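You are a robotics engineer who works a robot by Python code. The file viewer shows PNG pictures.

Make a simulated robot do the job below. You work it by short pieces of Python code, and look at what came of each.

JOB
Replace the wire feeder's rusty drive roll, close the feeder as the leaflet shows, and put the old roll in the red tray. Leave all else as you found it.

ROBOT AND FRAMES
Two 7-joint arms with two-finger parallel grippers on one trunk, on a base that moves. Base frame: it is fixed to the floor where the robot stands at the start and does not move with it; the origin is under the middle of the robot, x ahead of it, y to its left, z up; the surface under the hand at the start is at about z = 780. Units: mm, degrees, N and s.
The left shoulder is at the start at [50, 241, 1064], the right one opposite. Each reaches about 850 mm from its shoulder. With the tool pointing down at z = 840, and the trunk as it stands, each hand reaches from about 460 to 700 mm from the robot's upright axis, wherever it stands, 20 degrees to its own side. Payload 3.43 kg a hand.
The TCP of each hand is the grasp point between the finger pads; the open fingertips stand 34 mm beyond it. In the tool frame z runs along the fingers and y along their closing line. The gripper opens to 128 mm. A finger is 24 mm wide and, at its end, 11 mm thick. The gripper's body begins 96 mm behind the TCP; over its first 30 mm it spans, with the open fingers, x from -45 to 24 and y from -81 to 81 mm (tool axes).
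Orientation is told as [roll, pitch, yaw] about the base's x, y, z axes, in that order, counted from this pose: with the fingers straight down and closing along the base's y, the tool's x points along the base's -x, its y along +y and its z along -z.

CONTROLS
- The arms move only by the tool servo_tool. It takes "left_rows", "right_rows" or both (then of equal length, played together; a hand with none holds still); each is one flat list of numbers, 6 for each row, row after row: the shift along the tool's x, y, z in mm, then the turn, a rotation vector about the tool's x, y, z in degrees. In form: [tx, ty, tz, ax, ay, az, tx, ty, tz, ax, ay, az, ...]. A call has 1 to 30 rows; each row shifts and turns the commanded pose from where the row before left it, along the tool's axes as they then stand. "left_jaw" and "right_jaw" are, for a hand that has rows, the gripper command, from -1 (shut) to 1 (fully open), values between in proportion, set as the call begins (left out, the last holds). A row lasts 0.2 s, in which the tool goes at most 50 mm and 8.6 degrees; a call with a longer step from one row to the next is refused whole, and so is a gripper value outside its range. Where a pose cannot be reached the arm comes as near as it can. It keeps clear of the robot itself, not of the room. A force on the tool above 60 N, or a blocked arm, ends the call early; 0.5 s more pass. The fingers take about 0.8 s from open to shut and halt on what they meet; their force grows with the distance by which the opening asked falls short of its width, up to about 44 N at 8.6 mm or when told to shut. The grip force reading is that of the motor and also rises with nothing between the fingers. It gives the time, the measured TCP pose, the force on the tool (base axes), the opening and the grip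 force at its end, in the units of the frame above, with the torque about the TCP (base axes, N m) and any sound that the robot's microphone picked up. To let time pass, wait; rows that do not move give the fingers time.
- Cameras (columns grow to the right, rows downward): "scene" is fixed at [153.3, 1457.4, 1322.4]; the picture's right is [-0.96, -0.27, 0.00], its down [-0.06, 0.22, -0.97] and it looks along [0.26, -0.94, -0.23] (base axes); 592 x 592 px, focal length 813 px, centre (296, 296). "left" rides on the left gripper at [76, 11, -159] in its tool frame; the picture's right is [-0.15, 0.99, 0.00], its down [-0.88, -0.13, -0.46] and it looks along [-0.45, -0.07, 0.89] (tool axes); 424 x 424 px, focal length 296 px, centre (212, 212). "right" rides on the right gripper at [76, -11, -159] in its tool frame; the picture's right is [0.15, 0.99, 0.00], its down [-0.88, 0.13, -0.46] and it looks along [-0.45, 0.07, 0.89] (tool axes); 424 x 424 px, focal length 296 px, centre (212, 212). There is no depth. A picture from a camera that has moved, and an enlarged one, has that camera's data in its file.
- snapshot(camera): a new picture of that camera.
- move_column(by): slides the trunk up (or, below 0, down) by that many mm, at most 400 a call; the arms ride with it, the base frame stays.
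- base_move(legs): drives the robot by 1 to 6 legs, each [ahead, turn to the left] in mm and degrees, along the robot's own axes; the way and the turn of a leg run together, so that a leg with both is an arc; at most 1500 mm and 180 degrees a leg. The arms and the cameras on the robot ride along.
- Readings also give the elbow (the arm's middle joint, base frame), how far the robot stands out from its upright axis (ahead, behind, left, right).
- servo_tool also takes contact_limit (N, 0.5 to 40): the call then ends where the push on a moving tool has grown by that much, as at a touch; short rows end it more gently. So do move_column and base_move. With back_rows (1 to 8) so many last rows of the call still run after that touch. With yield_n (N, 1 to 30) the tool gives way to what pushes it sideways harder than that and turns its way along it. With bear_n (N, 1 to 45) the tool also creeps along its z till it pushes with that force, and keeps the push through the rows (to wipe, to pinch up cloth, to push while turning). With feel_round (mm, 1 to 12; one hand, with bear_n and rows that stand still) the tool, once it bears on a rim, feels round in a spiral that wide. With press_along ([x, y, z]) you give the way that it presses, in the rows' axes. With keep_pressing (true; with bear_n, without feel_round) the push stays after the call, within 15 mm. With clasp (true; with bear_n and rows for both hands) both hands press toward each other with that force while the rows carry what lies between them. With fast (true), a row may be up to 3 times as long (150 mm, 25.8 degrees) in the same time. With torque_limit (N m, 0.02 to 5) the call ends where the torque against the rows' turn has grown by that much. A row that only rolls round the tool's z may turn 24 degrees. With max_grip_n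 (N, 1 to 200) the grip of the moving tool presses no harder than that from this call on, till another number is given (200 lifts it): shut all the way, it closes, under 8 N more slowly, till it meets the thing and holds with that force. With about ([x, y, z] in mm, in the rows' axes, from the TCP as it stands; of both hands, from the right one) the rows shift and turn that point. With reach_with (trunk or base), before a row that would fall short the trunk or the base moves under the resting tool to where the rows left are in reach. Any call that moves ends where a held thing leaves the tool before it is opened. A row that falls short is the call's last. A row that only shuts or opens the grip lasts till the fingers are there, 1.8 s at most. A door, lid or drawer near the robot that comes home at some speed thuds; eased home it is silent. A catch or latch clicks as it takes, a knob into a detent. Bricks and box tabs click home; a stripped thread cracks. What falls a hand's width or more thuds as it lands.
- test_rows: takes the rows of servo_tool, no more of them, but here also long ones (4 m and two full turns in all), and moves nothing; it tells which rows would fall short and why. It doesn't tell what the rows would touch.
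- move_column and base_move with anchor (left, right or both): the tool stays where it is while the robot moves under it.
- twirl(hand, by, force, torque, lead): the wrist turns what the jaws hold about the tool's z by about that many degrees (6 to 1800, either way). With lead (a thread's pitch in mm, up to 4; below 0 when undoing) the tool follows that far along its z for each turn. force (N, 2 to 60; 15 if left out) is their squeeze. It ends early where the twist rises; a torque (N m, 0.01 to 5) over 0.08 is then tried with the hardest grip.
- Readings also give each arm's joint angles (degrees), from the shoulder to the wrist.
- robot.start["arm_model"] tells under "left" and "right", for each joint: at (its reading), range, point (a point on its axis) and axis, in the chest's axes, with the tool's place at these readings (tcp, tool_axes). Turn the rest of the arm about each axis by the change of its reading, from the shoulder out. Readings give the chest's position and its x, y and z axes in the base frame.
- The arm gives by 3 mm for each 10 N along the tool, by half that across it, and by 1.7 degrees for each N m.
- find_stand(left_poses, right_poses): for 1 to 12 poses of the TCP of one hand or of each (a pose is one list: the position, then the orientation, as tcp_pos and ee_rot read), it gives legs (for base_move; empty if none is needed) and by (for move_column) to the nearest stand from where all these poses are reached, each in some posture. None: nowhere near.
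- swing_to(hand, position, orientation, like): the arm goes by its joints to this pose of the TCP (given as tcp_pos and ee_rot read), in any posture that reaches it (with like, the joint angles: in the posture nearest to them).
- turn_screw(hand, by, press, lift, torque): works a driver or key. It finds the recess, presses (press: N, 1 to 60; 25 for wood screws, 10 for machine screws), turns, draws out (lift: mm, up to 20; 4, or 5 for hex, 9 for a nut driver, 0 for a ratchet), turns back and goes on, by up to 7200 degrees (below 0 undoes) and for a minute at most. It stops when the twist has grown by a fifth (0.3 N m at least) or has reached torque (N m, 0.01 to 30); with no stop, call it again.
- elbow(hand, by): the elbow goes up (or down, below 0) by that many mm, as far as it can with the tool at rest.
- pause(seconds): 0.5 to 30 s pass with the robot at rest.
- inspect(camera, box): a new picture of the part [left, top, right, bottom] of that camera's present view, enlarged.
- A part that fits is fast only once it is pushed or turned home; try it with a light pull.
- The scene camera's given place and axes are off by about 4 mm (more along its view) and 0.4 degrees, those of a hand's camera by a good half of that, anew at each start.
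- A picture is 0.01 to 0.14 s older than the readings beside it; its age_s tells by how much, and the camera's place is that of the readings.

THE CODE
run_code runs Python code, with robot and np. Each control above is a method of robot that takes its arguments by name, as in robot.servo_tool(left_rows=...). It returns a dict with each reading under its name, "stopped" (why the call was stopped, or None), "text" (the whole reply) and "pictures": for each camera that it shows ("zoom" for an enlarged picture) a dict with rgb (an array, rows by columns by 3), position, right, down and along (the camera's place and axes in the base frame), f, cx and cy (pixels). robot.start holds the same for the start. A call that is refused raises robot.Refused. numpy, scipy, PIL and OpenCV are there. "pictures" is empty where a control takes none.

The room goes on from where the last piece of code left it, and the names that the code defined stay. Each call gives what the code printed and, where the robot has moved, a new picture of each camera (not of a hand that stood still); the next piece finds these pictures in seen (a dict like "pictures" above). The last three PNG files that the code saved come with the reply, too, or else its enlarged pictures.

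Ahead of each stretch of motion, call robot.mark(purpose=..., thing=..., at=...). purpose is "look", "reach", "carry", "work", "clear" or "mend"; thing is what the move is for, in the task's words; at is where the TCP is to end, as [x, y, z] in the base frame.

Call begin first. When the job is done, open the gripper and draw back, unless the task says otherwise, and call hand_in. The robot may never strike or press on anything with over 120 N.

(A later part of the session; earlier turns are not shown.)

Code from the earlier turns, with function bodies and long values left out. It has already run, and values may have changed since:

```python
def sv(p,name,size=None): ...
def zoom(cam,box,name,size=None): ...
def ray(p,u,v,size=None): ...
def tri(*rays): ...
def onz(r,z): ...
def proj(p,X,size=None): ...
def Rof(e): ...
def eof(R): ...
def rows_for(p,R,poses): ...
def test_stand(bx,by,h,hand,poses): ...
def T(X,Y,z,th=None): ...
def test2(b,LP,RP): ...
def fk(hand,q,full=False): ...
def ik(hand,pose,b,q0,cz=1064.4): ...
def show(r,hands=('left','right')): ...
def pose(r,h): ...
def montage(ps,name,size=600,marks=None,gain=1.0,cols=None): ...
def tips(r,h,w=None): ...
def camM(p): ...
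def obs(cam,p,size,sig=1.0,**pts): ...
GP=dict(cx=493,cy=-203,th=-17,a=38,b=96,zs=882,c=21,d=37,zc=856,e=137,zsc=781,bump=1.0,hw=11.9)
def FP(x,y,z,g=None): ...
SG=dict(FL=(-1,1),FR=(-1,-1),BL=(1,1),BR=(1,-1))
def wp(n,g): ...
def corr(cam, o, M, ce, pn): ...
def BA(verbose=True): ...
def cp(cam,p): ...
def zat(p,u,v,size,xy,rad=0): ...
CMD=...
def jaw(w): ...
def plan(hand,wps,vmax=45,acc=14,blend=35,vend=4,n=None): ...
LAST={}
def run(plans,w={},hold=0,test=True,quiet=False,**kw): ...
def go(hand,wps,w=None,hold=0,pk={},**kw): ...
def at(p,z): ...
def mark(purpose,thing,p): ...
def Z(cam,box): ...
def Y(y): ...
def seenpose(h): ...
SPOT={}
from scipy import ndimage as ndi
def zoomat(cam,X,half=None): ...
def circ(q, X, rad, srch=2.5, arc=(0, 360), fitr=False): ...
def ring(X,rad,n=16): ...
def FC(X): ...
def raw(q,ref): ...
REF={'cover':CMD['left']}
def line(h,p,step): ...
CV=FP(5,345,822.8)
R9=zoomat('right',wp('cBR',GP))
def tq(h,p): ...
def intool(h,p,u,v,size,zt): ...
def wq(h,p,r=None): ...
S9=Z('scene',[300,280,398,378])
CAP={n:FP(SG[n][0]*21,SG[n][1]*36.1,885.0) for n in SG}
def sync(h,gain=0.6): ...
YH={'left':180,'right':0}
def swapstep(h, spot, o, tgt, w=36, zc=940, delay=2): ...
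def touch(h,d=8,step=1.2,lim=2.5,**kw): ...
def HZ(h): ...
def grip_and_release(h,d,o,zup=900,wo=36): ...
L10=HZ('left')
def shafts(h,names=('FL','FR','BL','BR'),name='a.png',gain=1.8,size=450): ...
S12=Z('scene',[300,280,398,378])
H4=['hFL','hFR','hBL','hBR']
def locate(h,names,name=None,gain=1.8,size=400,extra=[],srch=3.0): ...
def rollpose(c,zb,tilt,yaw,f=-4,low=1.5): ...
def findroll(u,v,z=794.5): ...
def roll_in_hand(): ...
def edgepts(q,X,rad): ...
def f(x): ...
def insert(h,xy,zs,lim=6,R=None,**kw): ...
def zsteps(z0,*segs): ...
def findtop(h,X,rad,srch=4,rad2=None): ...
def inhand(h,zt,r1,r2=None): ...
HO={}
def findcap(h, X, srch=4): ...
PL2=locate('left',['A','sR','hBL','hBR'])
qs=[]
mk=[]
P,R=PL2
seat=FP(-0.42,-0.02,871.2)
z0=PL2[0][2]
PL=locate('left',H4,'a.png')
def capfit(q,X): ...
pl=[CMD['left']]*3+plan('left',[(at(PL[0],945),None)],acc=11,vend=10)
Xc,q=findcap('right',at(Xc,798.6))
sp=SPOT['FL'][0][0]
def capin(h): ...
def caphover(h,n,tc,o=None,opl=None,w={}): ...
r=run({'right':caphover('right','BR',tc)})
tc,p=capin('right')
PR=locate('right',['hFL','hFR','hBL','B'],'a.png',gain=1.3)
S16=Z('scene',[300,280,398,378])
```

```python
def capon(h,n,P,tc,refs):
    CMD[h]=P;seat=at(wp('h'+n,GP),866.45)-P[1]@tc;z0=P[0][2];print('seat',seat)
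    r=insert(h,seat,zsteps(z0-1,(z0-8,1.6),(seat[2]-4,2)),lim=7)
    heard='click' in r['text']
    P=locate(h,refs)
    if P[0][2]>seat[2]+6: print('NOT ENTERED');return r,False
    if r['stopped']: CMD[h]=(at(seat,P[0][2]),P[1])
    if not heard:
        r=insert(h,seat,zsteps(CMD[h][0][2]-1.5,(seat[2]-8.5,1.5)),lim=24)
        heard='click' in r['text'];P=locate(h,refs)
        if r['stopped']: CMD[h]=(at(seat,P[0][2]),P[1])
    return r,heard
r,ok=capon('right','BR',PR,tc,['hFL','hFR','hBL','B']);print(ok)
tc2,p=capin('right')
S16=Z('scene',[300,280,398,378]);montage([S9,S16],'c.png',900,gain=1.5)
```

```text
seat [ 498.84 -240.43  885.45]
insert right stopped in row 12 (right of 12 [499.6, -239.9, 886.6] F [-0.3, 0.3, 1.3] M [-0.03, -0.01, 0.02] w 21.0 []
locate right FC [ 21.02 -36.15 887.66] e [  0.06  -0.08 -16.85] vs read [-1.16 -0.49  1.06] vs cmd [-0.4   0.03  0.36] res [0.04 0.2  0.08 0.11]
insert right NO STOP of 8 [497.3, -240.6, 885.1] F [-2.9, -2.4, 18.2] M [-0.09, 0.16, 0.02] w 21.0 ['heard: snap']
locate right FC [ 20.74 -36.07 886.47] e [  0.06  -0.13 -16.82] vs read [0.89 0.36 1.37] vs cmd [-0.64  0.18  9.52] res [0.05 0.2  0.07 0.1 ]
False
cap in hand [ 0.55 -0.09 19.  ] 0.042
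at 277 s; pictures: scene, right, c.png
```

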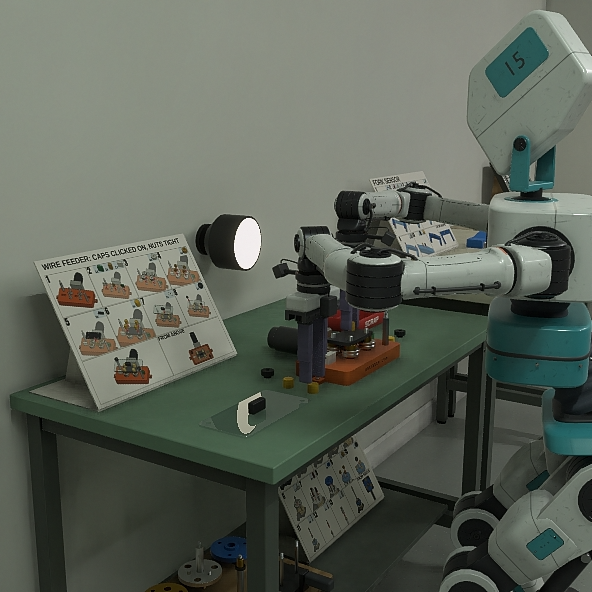

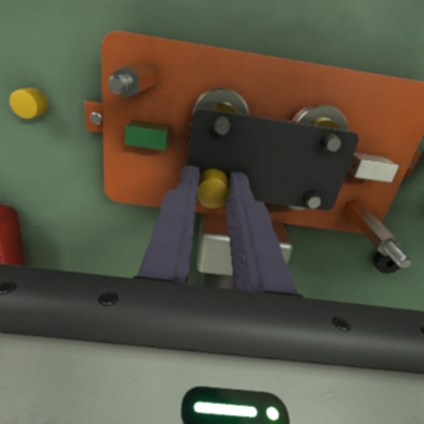

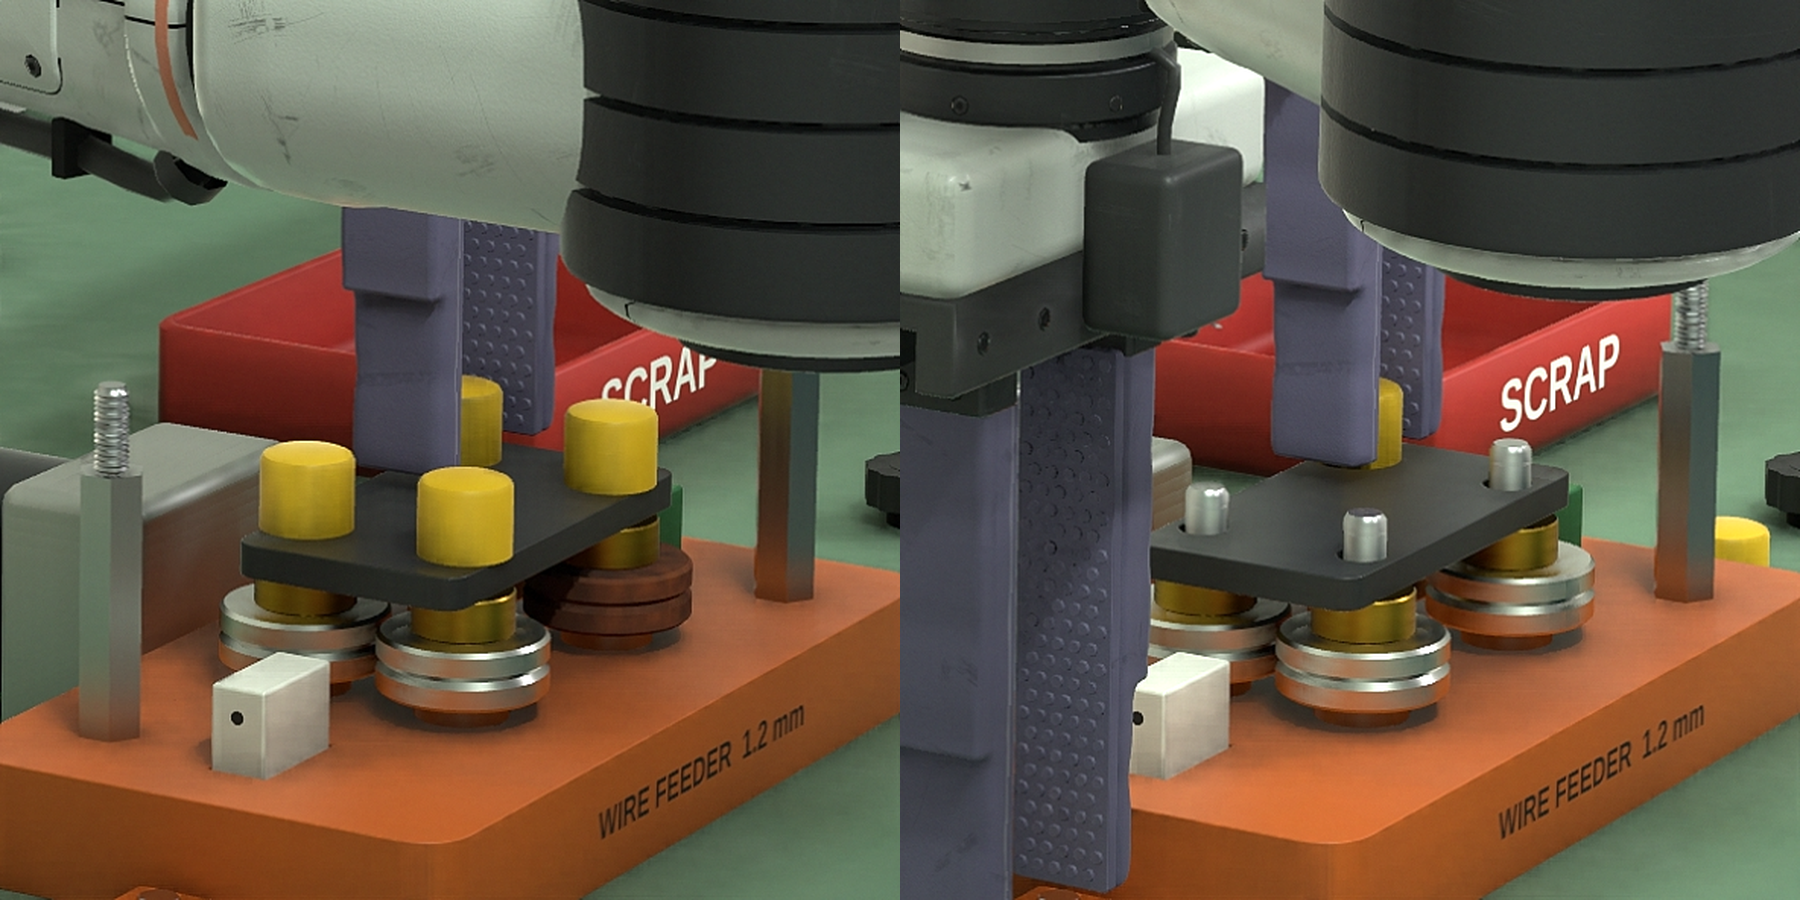

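```python
def pullcheck(h,zseat,up=2.2):
    p,R=CMD[h];zs=list(np.linspace(p[2],zseat,3)[1:])+[zseat+up]*4
    r=run({h:[(at(p,z),R) for z in zs]},quiet=True)
    print('pull',r[h+'_tcp_pos'],r[h+'_ft_force'],[l for l in r['text'].split('\n') if l.startswith('heard') or 'mean' in l]);return r
r=pullcheck('right',886.7)
P=locate('right',['hFL','hFR','hBL','B'])
```

```text
pull [497.5, -240.5, 885.1] [-2.0, 0.1, -7.0] ['left_mean force: [-0.08, 0.03, 0.06]', 'right_mean force: [-2.38, -0.22, -6.19]']
locate right FC [ 20.85 -36.05 886.41] e [  0.06  -0.07 -16.78] vs read [0.8  0.25 1.31] vs cmd [-0.53  0.18 -2.49] res [0.07 0.19 0.04 0.09]
at 279 s; pictures: scene, 570_zoom.png, 572_zoom.png, 574_zoom.png
```

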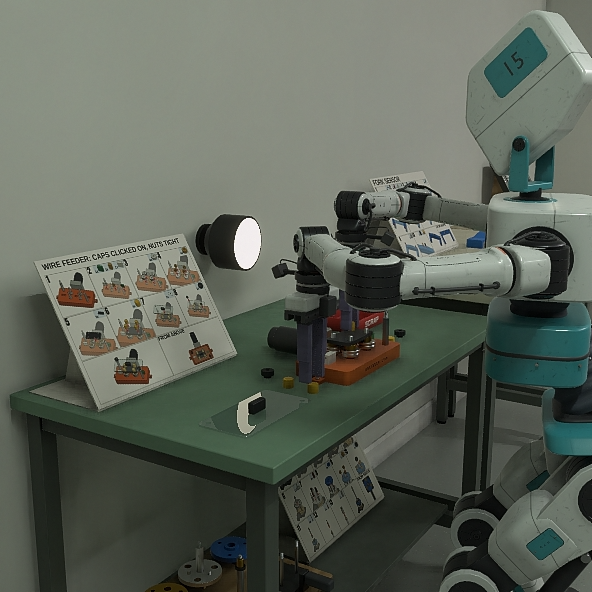

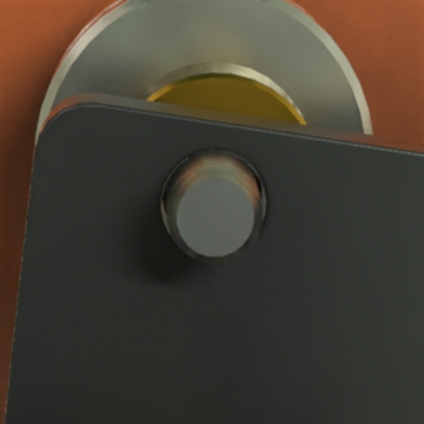

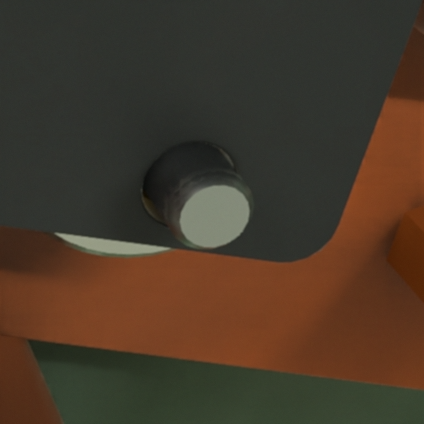

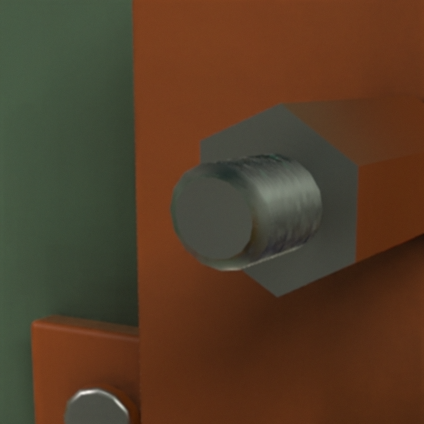

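```python
def fetchcap(h,n,o,onext,wo=38,oyaw=None,oz=841):
    X0=at(SPOT[n][0][0],798.6);q=wq(h,zoomat(h,X0));Xc,e=capfit(q,X0);print('cap off',Xc-X0,e);assert e<.12
    CMD[h]=(pose(LAST['r'],h)[0],CMD[h][1])
    mark('reach',NAME[n]+' cap',at(Xc,817.4))
    p0=CMD[o][0]
    po=[CMD[o]]*3+plan(o,[(at(p0,945),None,22),(at(onext,930),Y(YH[o] if oyaw is None else oyaw),45),(at(onext,oz),None)],acc=11,vend=3)
    r=run({o:po,h:plan(h,[(at(Xc,817.4),None)],acc=6,vend=2)},{o:wo},quiet=True)
    q=wq(h,HZ(h));Xc,e=capfit(q,Xc);print('at grip',q['R'].T@(Xc-q['P']),e);assert e<.12 and np.hypot(*(Xc-q['P'])[:2])<2.5
    r=run({h:[CMD[h]]},{h:0},quiet=True);assert 18<r[h+'_width']<23
    tc,p=capin(h)
    mark('carry',NAME[n]+' cap',CAP[n])
    r=run({h:caphover(h,n,tc)})
    return r
NAME=dict(FL='front left',FR='front right',BL='back left',BR='back right')
r=fetchcap('left','FL','right',SPOT['FR'][0][0])
tc,p=capin('left');PL=locate('left',['hBL','hFR','A','sL'],'a.png',gain=1.6)
print(FC(PL[0]+PL[1]@tc),FC(wp('hFL',GP)))
S16=Z('scene',[300,280,398,378]);montage([tq('left',p),S16],'c.png',700,[ring(tc,10.4,8),None],gain=1.4)
```

```text
cap off [-0.78  1.75  0.  ] 0.03
at grip [-0.46 -0.73 20.4 ] 0.025
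cap in hand [-0.04  0.05 19.  ] 0.04
left rows 11 read-cmd [-0.42 -0.9  -2.1 ] [ 0.07 -0.12  0.13]
t=285.5 stop=None
 l p=[478.9, -159.9, 898.4] e=[-0.1, 0.1, 163.3] F=[-0.7, -0.2, -0.2] M=[-0.01, 0.02, -0.04] w=21.1 g=43.5 q=[97, 18, -85, 99, -83, 96, 65]
  left joints allow a turn about the tool's z of: [230.0, -110.0]
cap in hand [-0.1  0.1 19. ] 0.035
locate left FC [-21.4   34.92 900.14] e [ -0.01   0.14 163.2 ] vs read [-0.49 -0.19  1.74] vs cmd [-0.91 -1.09 -0.36] res [0.15 0.11 0.15 0.12]
[-21.45  34.82 881.14] [-20.89  36.18 858.73]
at 286 s; pictures: scene, right, left, a.png, c.png
```

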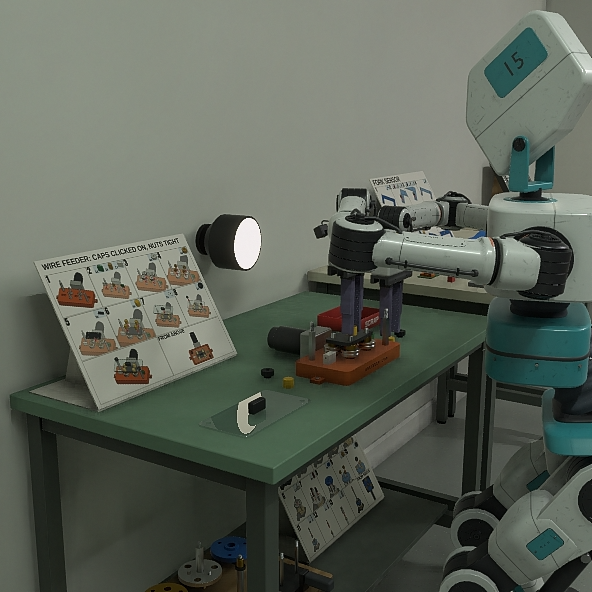

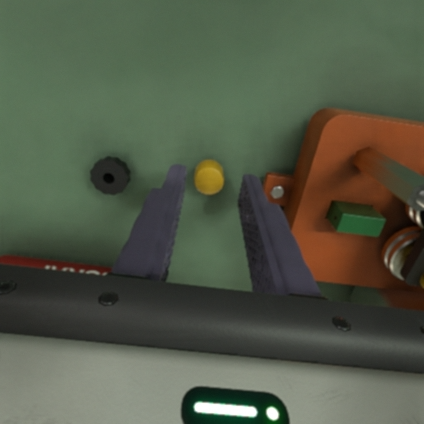

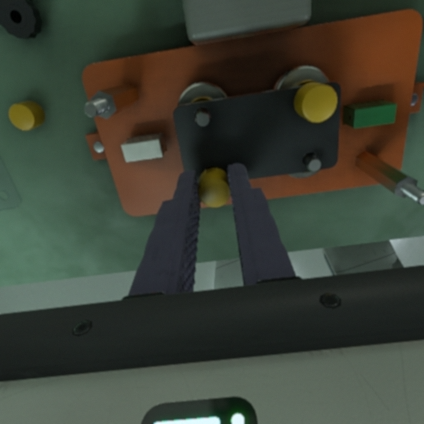

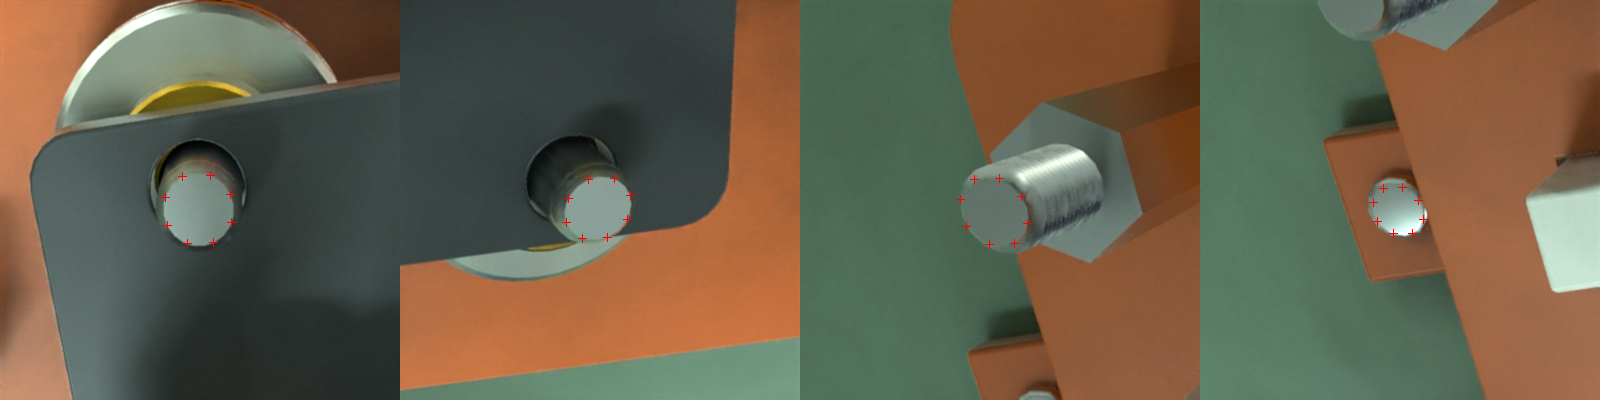

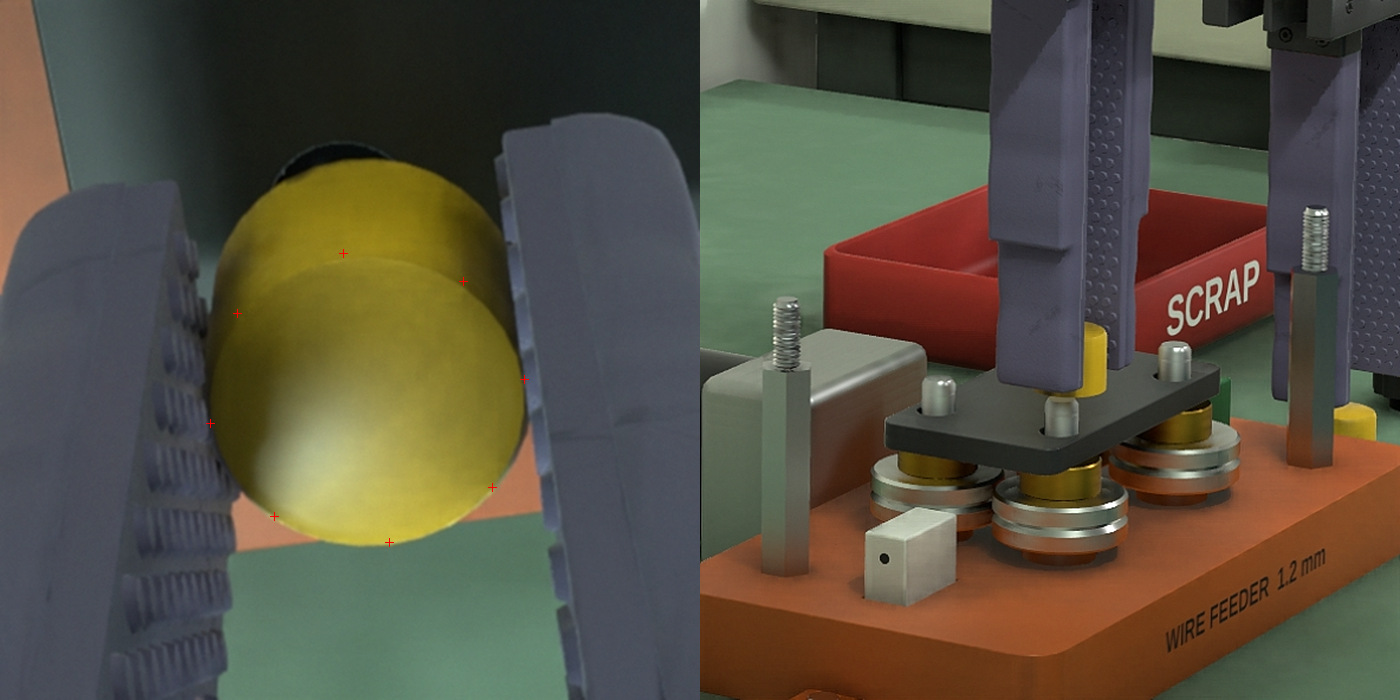

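```python
def cap2(h,p,t0):
    q=tq(h,p);t,e=capfit(q,t0);far=(t-q['position'])[:2];a0=np.degrees(np.arctan2(far[1],far[0]))+180
    b,rad,e2=circ(q,t+[0,0,17.5],10.9,srch=1.2,arc=(a0-52,a0+53));return t,b,e,e2
for h,p_,n in (('right',R9,'cBR'),('left',L10,'cFL')):
    c=cp(h,p_);t0=c['R'].T@(wp(n,GP)-c['P']);t,b,e,e2=cap2(h,p_,t0);print(h,t0,t,b,e,e2);REF['len'+h]=(b-t)[0]
def capin(h):
    p=HZ(h);q=tq(h,p);o=q['position'];t,b,e,e2=cap2(h,p,[0,0,20])
    ft=t+[-10.7,0,0];nb=b+[10.9,0,0]
    zs=np.arange(15,26,.05);xt=o[0]+(ft-o)[0]*(zs-o[2])/(ft-o)[2]+10.7;xb=o[0]+(nb-o)[0]*(zs+17.5-o[2])/(nb-o)[2]-10.9
    i=np.argmin(abs(xb-xt-REF['len'+h]));tt=np.array([xt[i],0,zs[i]])-[REF['bias'+h][0],0,0]
    print('cap in hand',tt,'raw',t,b,e,e2);return tt,p
tc,p=capin('left');print(FC(PL[0]+PL[1]@tc),FC(wp('hFL',GP)))
def scenecap(n,c):
    s=cp('scene',zoomat('scene',c));a=np.array(s['rgb']).astype(float)
    u,v=proj(s,c-[0,0,9]+11*s['right']);y=(a[...,0]-a[...,2])[int(v)-8:int(v)+8].mean(0)
    g=(a[...,1]-a[...,2])[int(v)-8:int(v)+8].mean(0);us=np.arange(int(u)-10,int(u)+10);d=-np.diff(g[us[0]:us[-1]+2]);i=d.argmax();w=np.clip(d[max(i-1,0):i+2],0,None);ue=(w*(us[max(i-1,0):i+2]+1)).sum()/w.sum()
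    off=(ue-u)*np.linalg.norm(c-s['position'])/s['f'];print('scene edge offset mm',round(off,2));return off,s
off,s=scenecap('FL',PL[0]+PL[1]@tc);c=PL[0]+PL[1]@tc
montage([s],'a.png',1184,[ring(c,10.5,12)+ring(c-[0,0,17.8],11,12)+[wp('hFL',GP)]],1.5)
```

```text
right [ 0.33 -0.84 19.17] [ 0.51 -0.8  19.17] [ 0.35 -0.75 36.67] 0.038 0.016
left [ 1.16  0.43 20.57] [ 1.33  0.54 20.57] [ 1.28  0.48 38.07] 0.036 0.025
cap in hand [-1.25  0.   21.35] raw [-0.42  0.13 20.  ] [-0.68  0.03 37.5 ] 0.034 0.021
[-22.6   34.92 878.79] [-20.89  36.18 858.73]
scene edge offset mm -0.12
at 286 s; pictures: a.png
```

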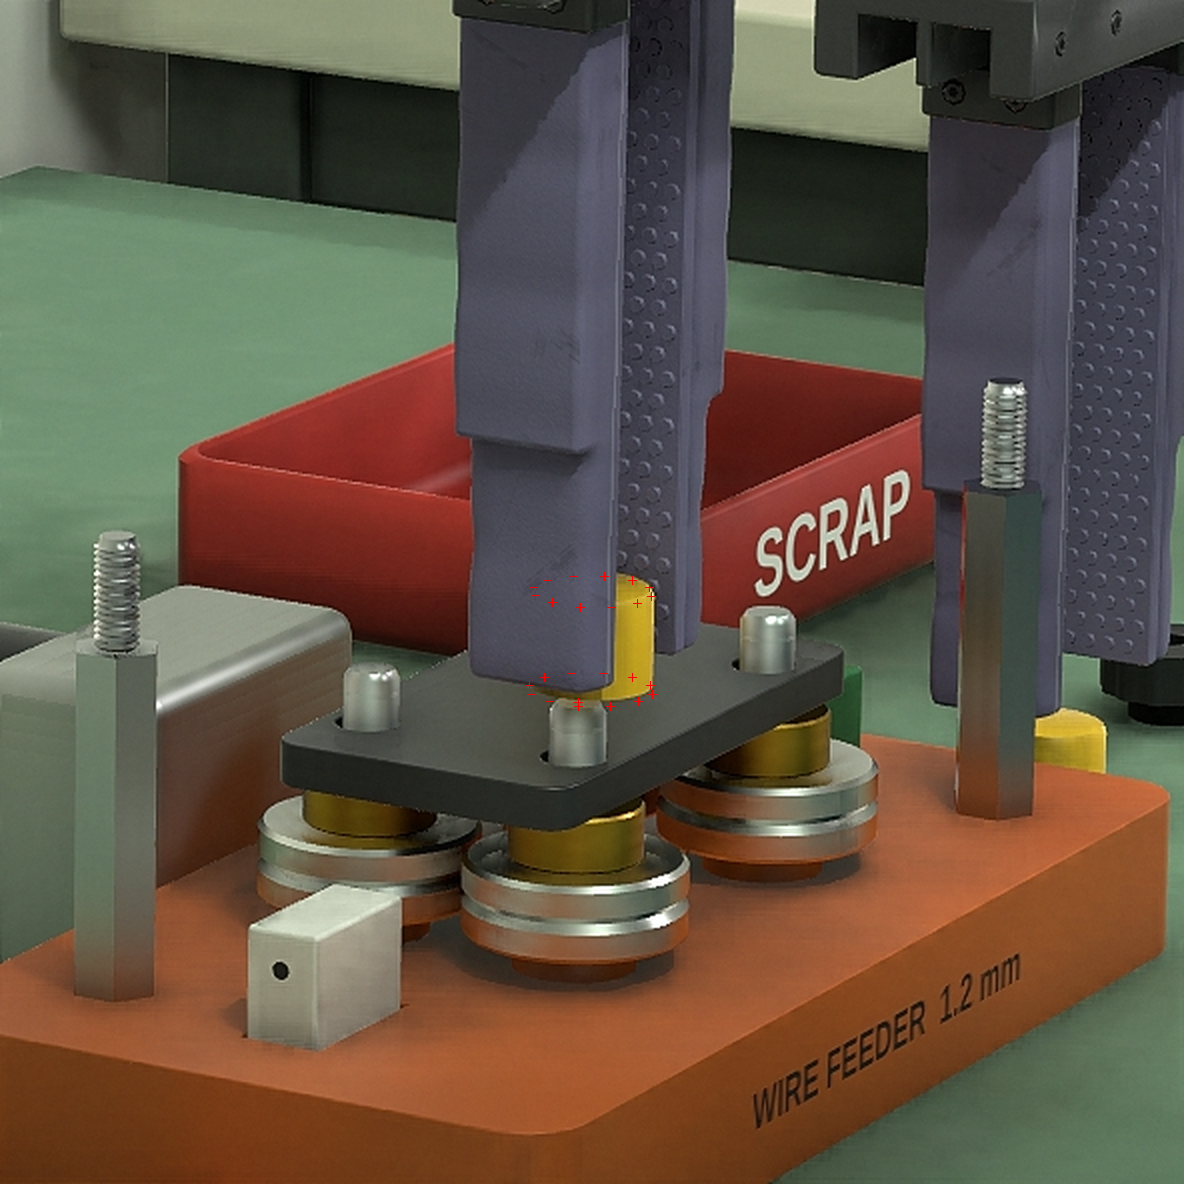

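```python
def capon(h,n,P,tc,refs):
    CMD[h]=P;seat=at(wp('h'+n,GP),866.3)-P[1]@tc;z0=P[0][2];print('seat',seat)
    mark('work',NAME[n]+' cap',seat)
    r=insert(h,seat,[z0-.2]+zsteps(z0-.8,(z0-7,1.6),(seat[2]-3.5,2)),lim=8)
    heard='snap' in r['text']
    P=locate(h,refs)
    if P[0][2]>seat[2]+5: print('NOT ENTERED');return r,False
    if r['stopped']: CMD[h]=(at(seat,P[0][2]),P[1])
    if not heard:
        r=insert(h,seat,zsteps(CMD[h][0][2]-2,(seat[2]-9.5,2)),lim=26)
        heard='snap' in r['text'];P=locate(h,refs)
        if r['stopped']: CMD[h]=(at(seat,P[0][2]),P[1])
    if not heard: print('NO SNAP');return r,False
    r=pullcheck(h,P[0][2],2.0);P2=locate(h,refs)
    return r,('pop' not in r['text'] and abs(P2[0][2]-P[0][2])<.8)
r,ok=capon('left','FL',PL,tc,['hBL','hFR','A','sL']);print(ok)
S16=Z('scene',[300,280,398,378]);montage([S9,S16],'c.png',700,gain=1.5)
```

```text
seat [ 480.41 -159.38  887.65]
insert left NO STOP of 11 [480.3, -159.4, 887.0] F [-0.6, 1.6, 4.2] M [0.06, 0.02, 0.01] w 21.1 []
locate left FC [-19.51  35.79 888.19] e [ -0.02   0.24 163.2 ] vs read [ 0.17 -0.4   1.19] vs cmd [ 0.06 -0.42  4.04] res [0.16 0.1  0.1  0.1 ]
insert left NO STOP of 3 [480.1, -157.9, 886.3] F [-3.6, 3.2, 15.9] M [0.09, 0.2, 0.01] w 21.1 ['heard: snap']
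locate left FC [-19.88  36.04 887.1 ] e [ -0.06   0.24 163.19] vs read [ 0.09 -1.56  0.8 ] vs cmd [-0.22 -0.07  8.94] res [0.15 0.11 0.13 0.09]
pull [480.2, -157.9, 886.3] [-0.6, -0.6, -5.9] ['left_mean force: [-0.19, -0.47, -5.1]', 'right_mean force: [-0.09, -0.03, -0.3]']
locate left FC [-19.86  36.07 887.11] e [ -0.01   0.19 163.2 ] vs read [ 0.02 -1.54  0.81] vs cmd [-0.19 -0.05 -1.99] res [0.16 0.1  0.1  0.05]
True
at 290 s; pictures: scene, left, c.png
```

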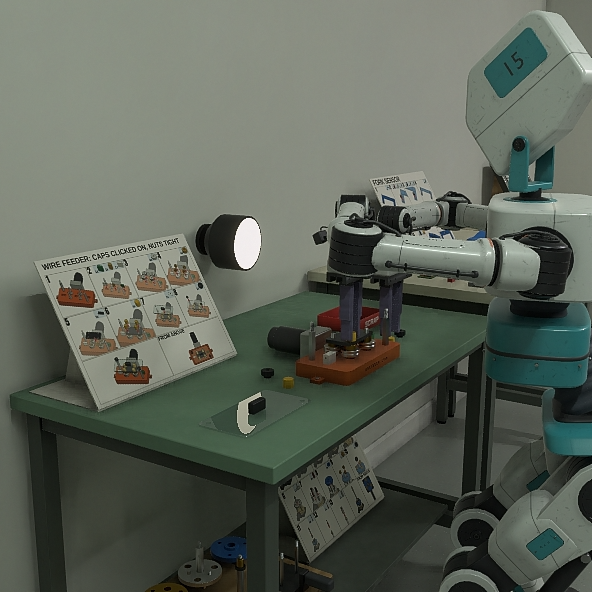

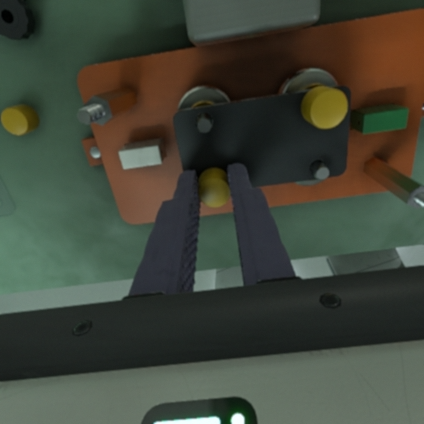

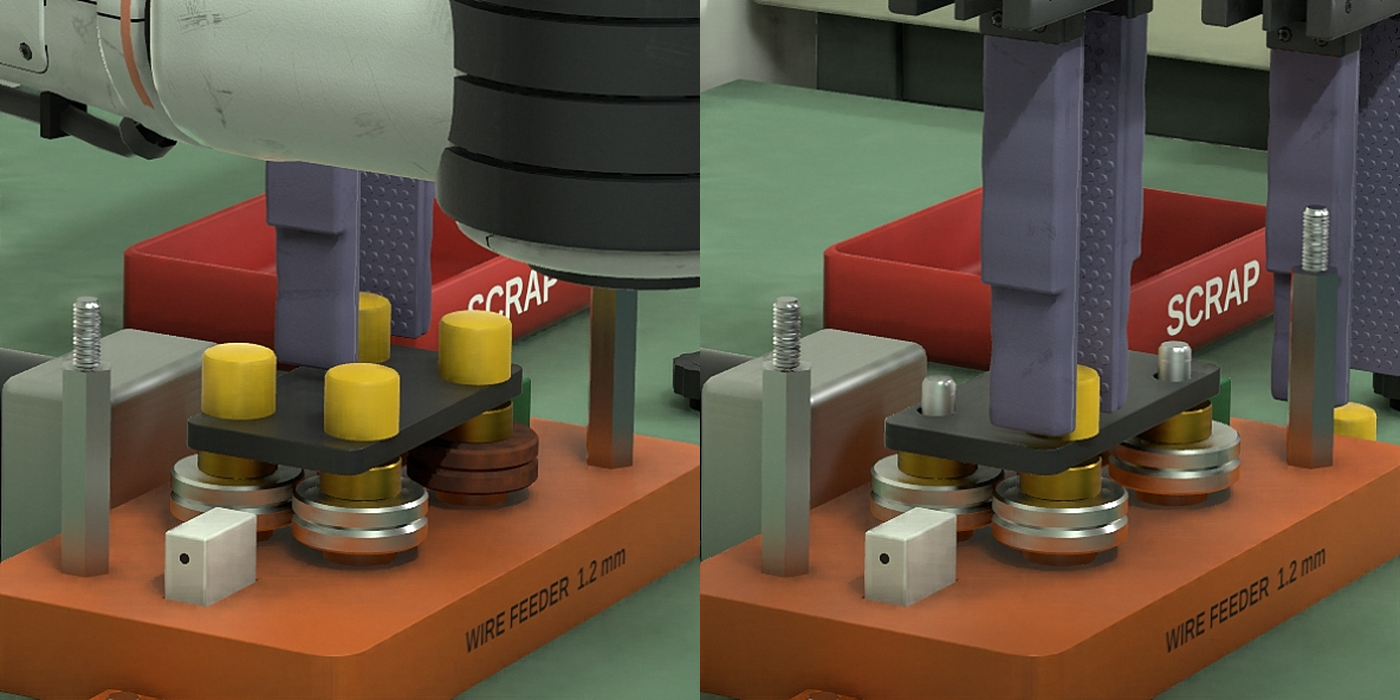

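```python
def capfit(q,X):
    X=np.array(X,float);far=(X-q['position'])[:2];a0=np.degrees(np.arctan2(far[1],far[0]))
    X1,rad,e=circ(q,X,10.7,srch=4.5,arc=(a0-64,a0+65));return X1,e
findcap('right',at(SPOT['FR'][0][0],798.6))
r=fetchcap('right','FR','left',SPOT['BL'][0][0])
tc,p=capin('right');refs=['hBL','B','sR','A'];PR=locate('right',refs,'a.png',gain=1.3)
c=PR[0]+PR[1]@tc;print(FC(c),FC(wp('hFR',GP)))
off,s=scenecap('FR',c)
montage([tq('right',p),s],'c.png',800,[ring(tc,10.4,8),ring(c,10.5,12)+[wp('hFR',GP)]],gain=1.4)
```

```text
cap [ 428.76 -380.06  798.6 ] off [-0.51 -0.14  0.  ] res 0.07 tool [ 0.38 -2.69 42.1 ]
cap off [-0.53 -0.24  0.  ] 0.03
at grip [ 0.06  0.3  17.2 ] 0.021
cap in hand [-1.12  0.   18.85] raw [-1.52 -0.04 20.  ] [-1.5   0.04 37.5 ] 0.051 0.018
right rows 11 read-cmd [-1.14 -3.04 -1.25] [0.   0.   0.13]
t=296.9 stop=None
 r p=[456.1, -231.0, 899.1] e=[0.0, 0.0, -16.7] F=[0.1, 0.7, 0.1] M=[-0.02, 0.01, 0.01] w=20.8 g=44.2 q=[97, 22, -84, 106, -82, 96, -79]
  right joints allow a turn about the tool's z of: [290.0, -90.0]
cap in hand [-0.87  0.   18.25] raw [-1.56  0.   20.  ] [-1.46  0.04 37.5 ] 0.034 0.023
locate right FC [-22.22 -38.83 900.74] e [  0.02  -0.15 -16.8 ] vs read [0.17 0.55 1.64] vs cmd [-0.97 -2.48  0.39] res [0.09 0.15 0.15 0.09]
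[-21.3  -38.83 882.49] [-20.89 -36.18 858.73]
scene edge offset mm -0.0
at 297 s; pictures: scene, right, left, a.png, c.png
```

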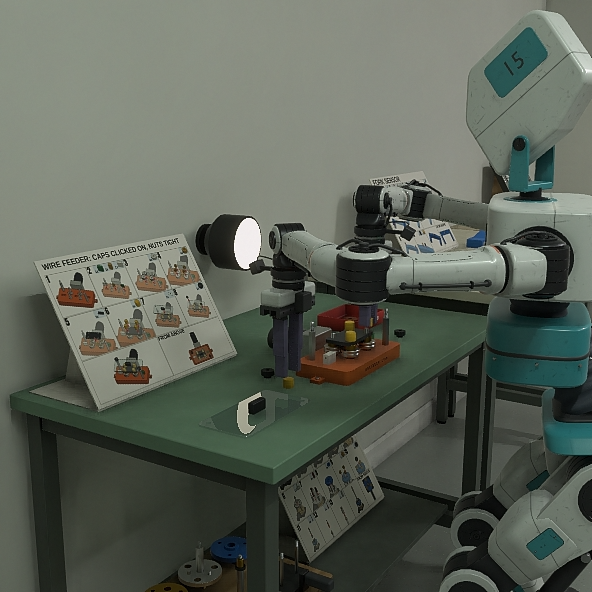

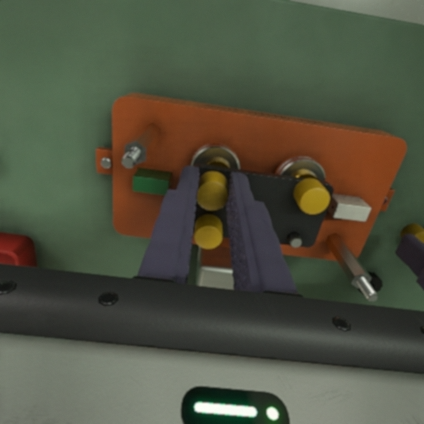

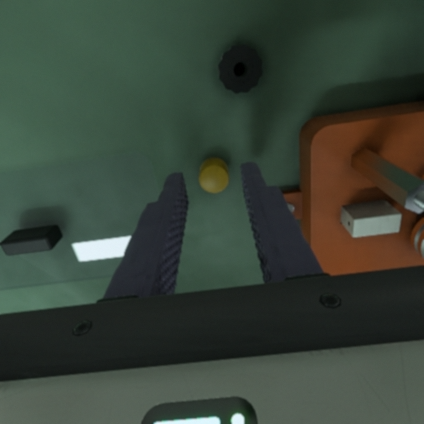

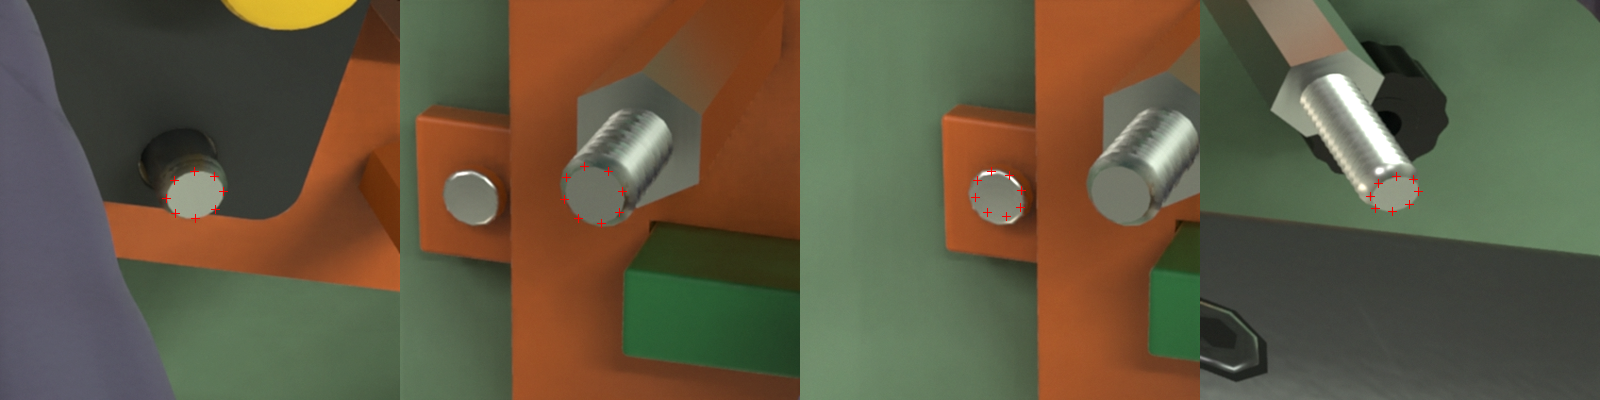

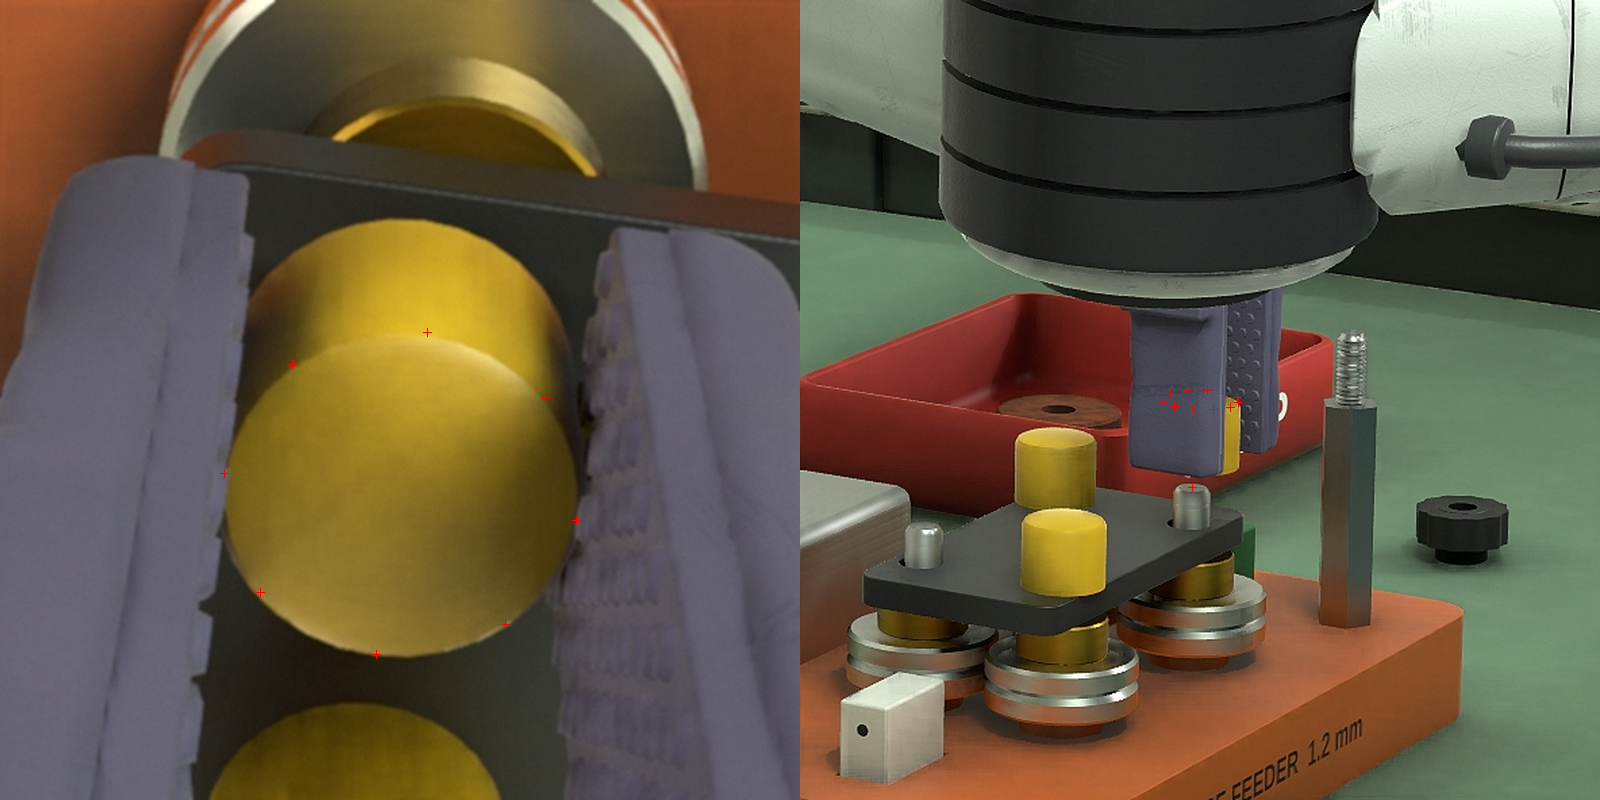

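```python
tc=np.array([-0.95,0,18.45])
r,ok=capon('right','FR',PR,tc,refs);print(ok);assert ok
r=fetchcap('left','BL','right',SPOT['B'][0],wo=44)
tc,p=capin('left');refs=['A','sL','B','sR'];PL=locate('left',refs,'a.png',gain=1.5)
c=PL[0]+PL[1]@tc;print(FC(c),FC(wp('hBL',GP)))
off,s=scenecap('BL',c)
montage([tq('left',p),s],'c.png',800,[ring(tc,10.4,8),ring(c,10.5,12)+[wp('hBL',GP)]],gain=1.4)
```

```text
seat [ 457.36 -228.01  884.75]
insert right stopped in row 13 (right of 13 [457.3, -227.7, 885.9] F [-1.1, -0.7, -2.3] M [-0.03, 0.05, -0.01] w 20.8 ['heard: snap']
locate right FC [-21.51 -36.27 885.03] e [  0.05  -0.17 -17.08] vs read [ 0.39 -0.5  -0.87] vs cmd [ 0.33 -0.19 -1.57] res [0.98 0.18 0.15 2.68]
pull [457.3, -227.7, 885.9] [0.0, 0.0, -6.3] ['left_mean force: [0.09, -0.22, -0.17]', 'right_mean force: [-0.76, 0.17, -5.95]']
locate right FC [-21.38 -36.32 885.06] e [  0.09  -0.18 -17.21] vs read [ 0.5  -0.58 -0.84] vs cmd [ 0.44 -0.28 -1.98] res [1.3  0.17 0.15 2.57]
True
cap off [0.62 0.48 0.  ] 0.028
at grip [-0.35  0.08 19.8 ] 0.03
cap in hand [-1.49  0.   21.75] raw [-0.47  0.07 20.  ] [-0.79  0.05 37.5 ] 0.047 0.019
left rows 11 read-cmd [-0.68 -0.24  0.35] [ 0.01 -0.32  0.13]
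t=308.4 stop=None
 l p=[520.0, -171.8, 903.6] e=[-0.1, 0.3, 163.3] F=[-0.4, -0.3, 0.3] M=[0.01, -0.01, 0.02] w=20.9 g=44.3 q=[96, 13, -84, 87, -85, 98, 57]
  left joints allow a turn about the tool's z of: [230.0, -110.0]
cap in hand [-1.17  0.   20.95] raw [-0.53  0.13 20.  ] [-0.73  0.04 37.5 ] 0.021 0.015
locate left FC [ 22.74  35.22 904.09] e [ -0.05   0.15 163.24] vs read [ 0.74 -0.78  0.49] vs cmd [ 0.06 -1.02  0.84] res [0.03 0.13 0.33 0.34]
[ 21.62  35.23 883.14] [ 20.89  36.18 858.73]
scene edge offset mm 0.11
at 308 s; pictures: scene, right, left, a.png, c.png
```

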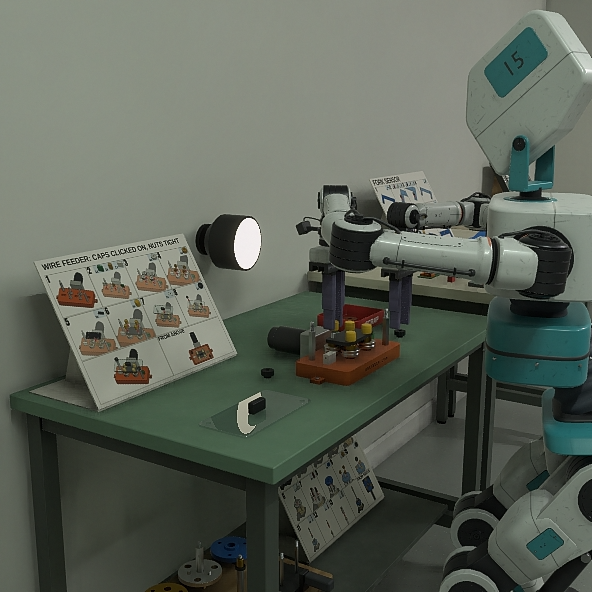

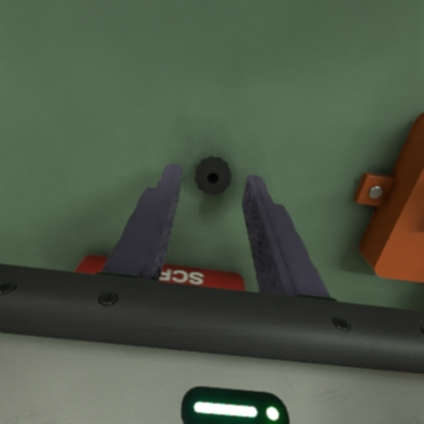

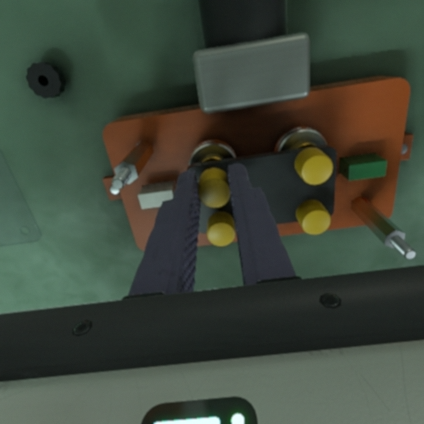

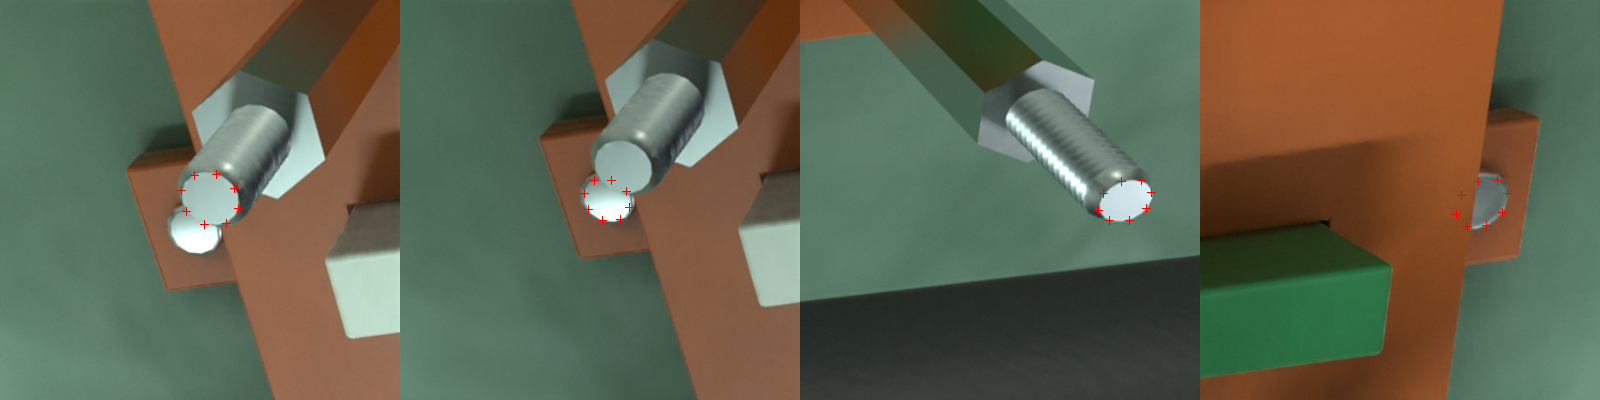

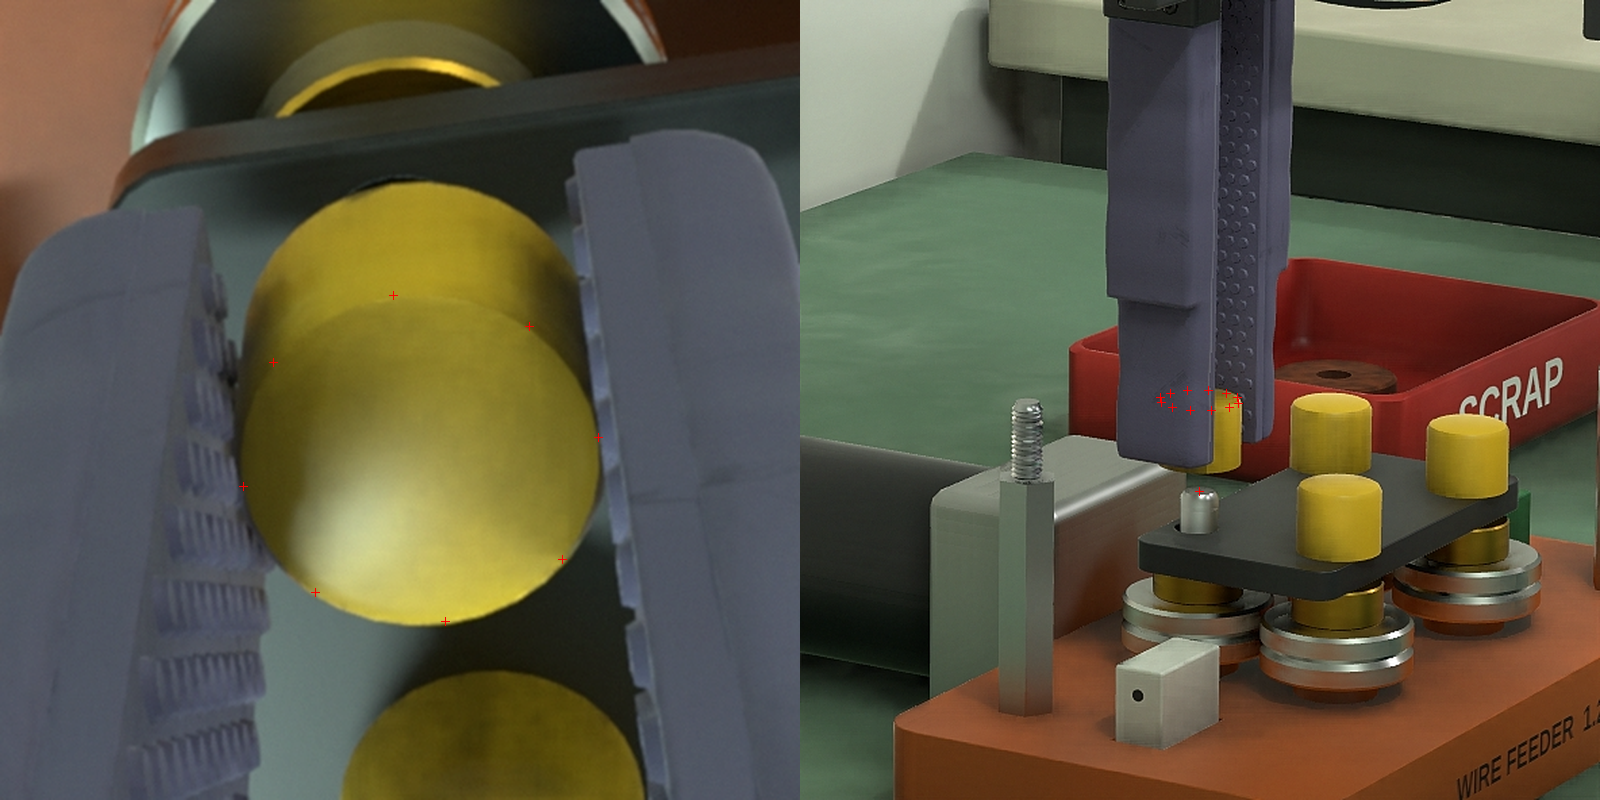

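```python
tc=np.array([-1.3,0,21.2])
r,ok=capon('left','BL',PL,tc,['A','sL']);print(ok);assert ok
mark('reach','cover handle',CV)
p0=CMD['left'][0]
pl=[CMD['left']]*3+plan('left',[(at(p0,948),None,22),(at(CV,925),Y(270),45),(at(CV,848),None)],acc=11,vend=3)
r=run({'left':pl},{'left':36})
q=wq('left',Z('left',[160,125,266,231]));S17=Z('scene',[300,280,398,378])
montage([q],'a.png',1060,[[FP(5+x,345+y,805) for x in (-7,7) for y in (-20,20)]],gain=2.2);montage([S9,S17],'b.png',800,gain=1.5)
qh=wq('left',zoomat('left',FP(45,437,785)));montage([qh],'c.png',700,[ring(FP(45.2,437.2,784.5),5,8)],gain=2)
```

```text
seat [ 520.44 -171.5   887.5 ]
insert left stopped in row 13 (left  of 13 [521.0, -170.6, 887.6] F [-0.1, 0.4, 1.3] M [0.03, 0.01, 0.01] w 20.9 []
locate left FC [ 22.32  36.05 887.96] e [  0.01   0.18 163.28] vs read [-0.42 -1.06  0.36] vs cmd [ 0.15 -0.16 -0.34] res [0.04 0.06]
insert left NO STOP of 5 [519.8, -171.0, 887.2] F [-3.5, 1.2, 17.8] M [0.12, 0.13, 0.04] w 20.9 ['heard: snap']
locate left FC [ 22.16  35.85 887.39] e [  0.02   0.27 163.24] vs read [ 0.58 -0.81  0.19] vs cmd [-0.06 -0.31  9.39] res [0.05 0.07]
pull [519.9, -171.0, 887.2] [-0.6, -0.6, -8.2] ['left_mean force: [-0.17, -1.04, -6.67]', 'right_mean force: [-0.23, -0.05, -0.04]']
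locate left FC [ 22.19  35.8  887.45] e [  0.05   0.15 163.3 ] vs read [ 0.49 -0.87  0.25] vs cmd [-0.04 -0.37 -1.94] res [0.07 0.07]
True
left rows 22 read-cmd [ 0.34  1.45 -1.5 ] [-0.12 -0.07  0.03]
t=319.8 stop=None
 l p=[594.0, 130.8, 846.5] e=[0.1, -0.1, -106.8] F=[0.0, 0.2, 0.6] M=[0.01, 0.03, 0.01] w=35.8 g=0.0 q=[90, 49, -86, 83, -91, 93, 106]
  left joints allow a turn about the tool's z of: [270.0, -60.0]
at 320 s; pictures: scene, left, a.png, b.png, c.png
```

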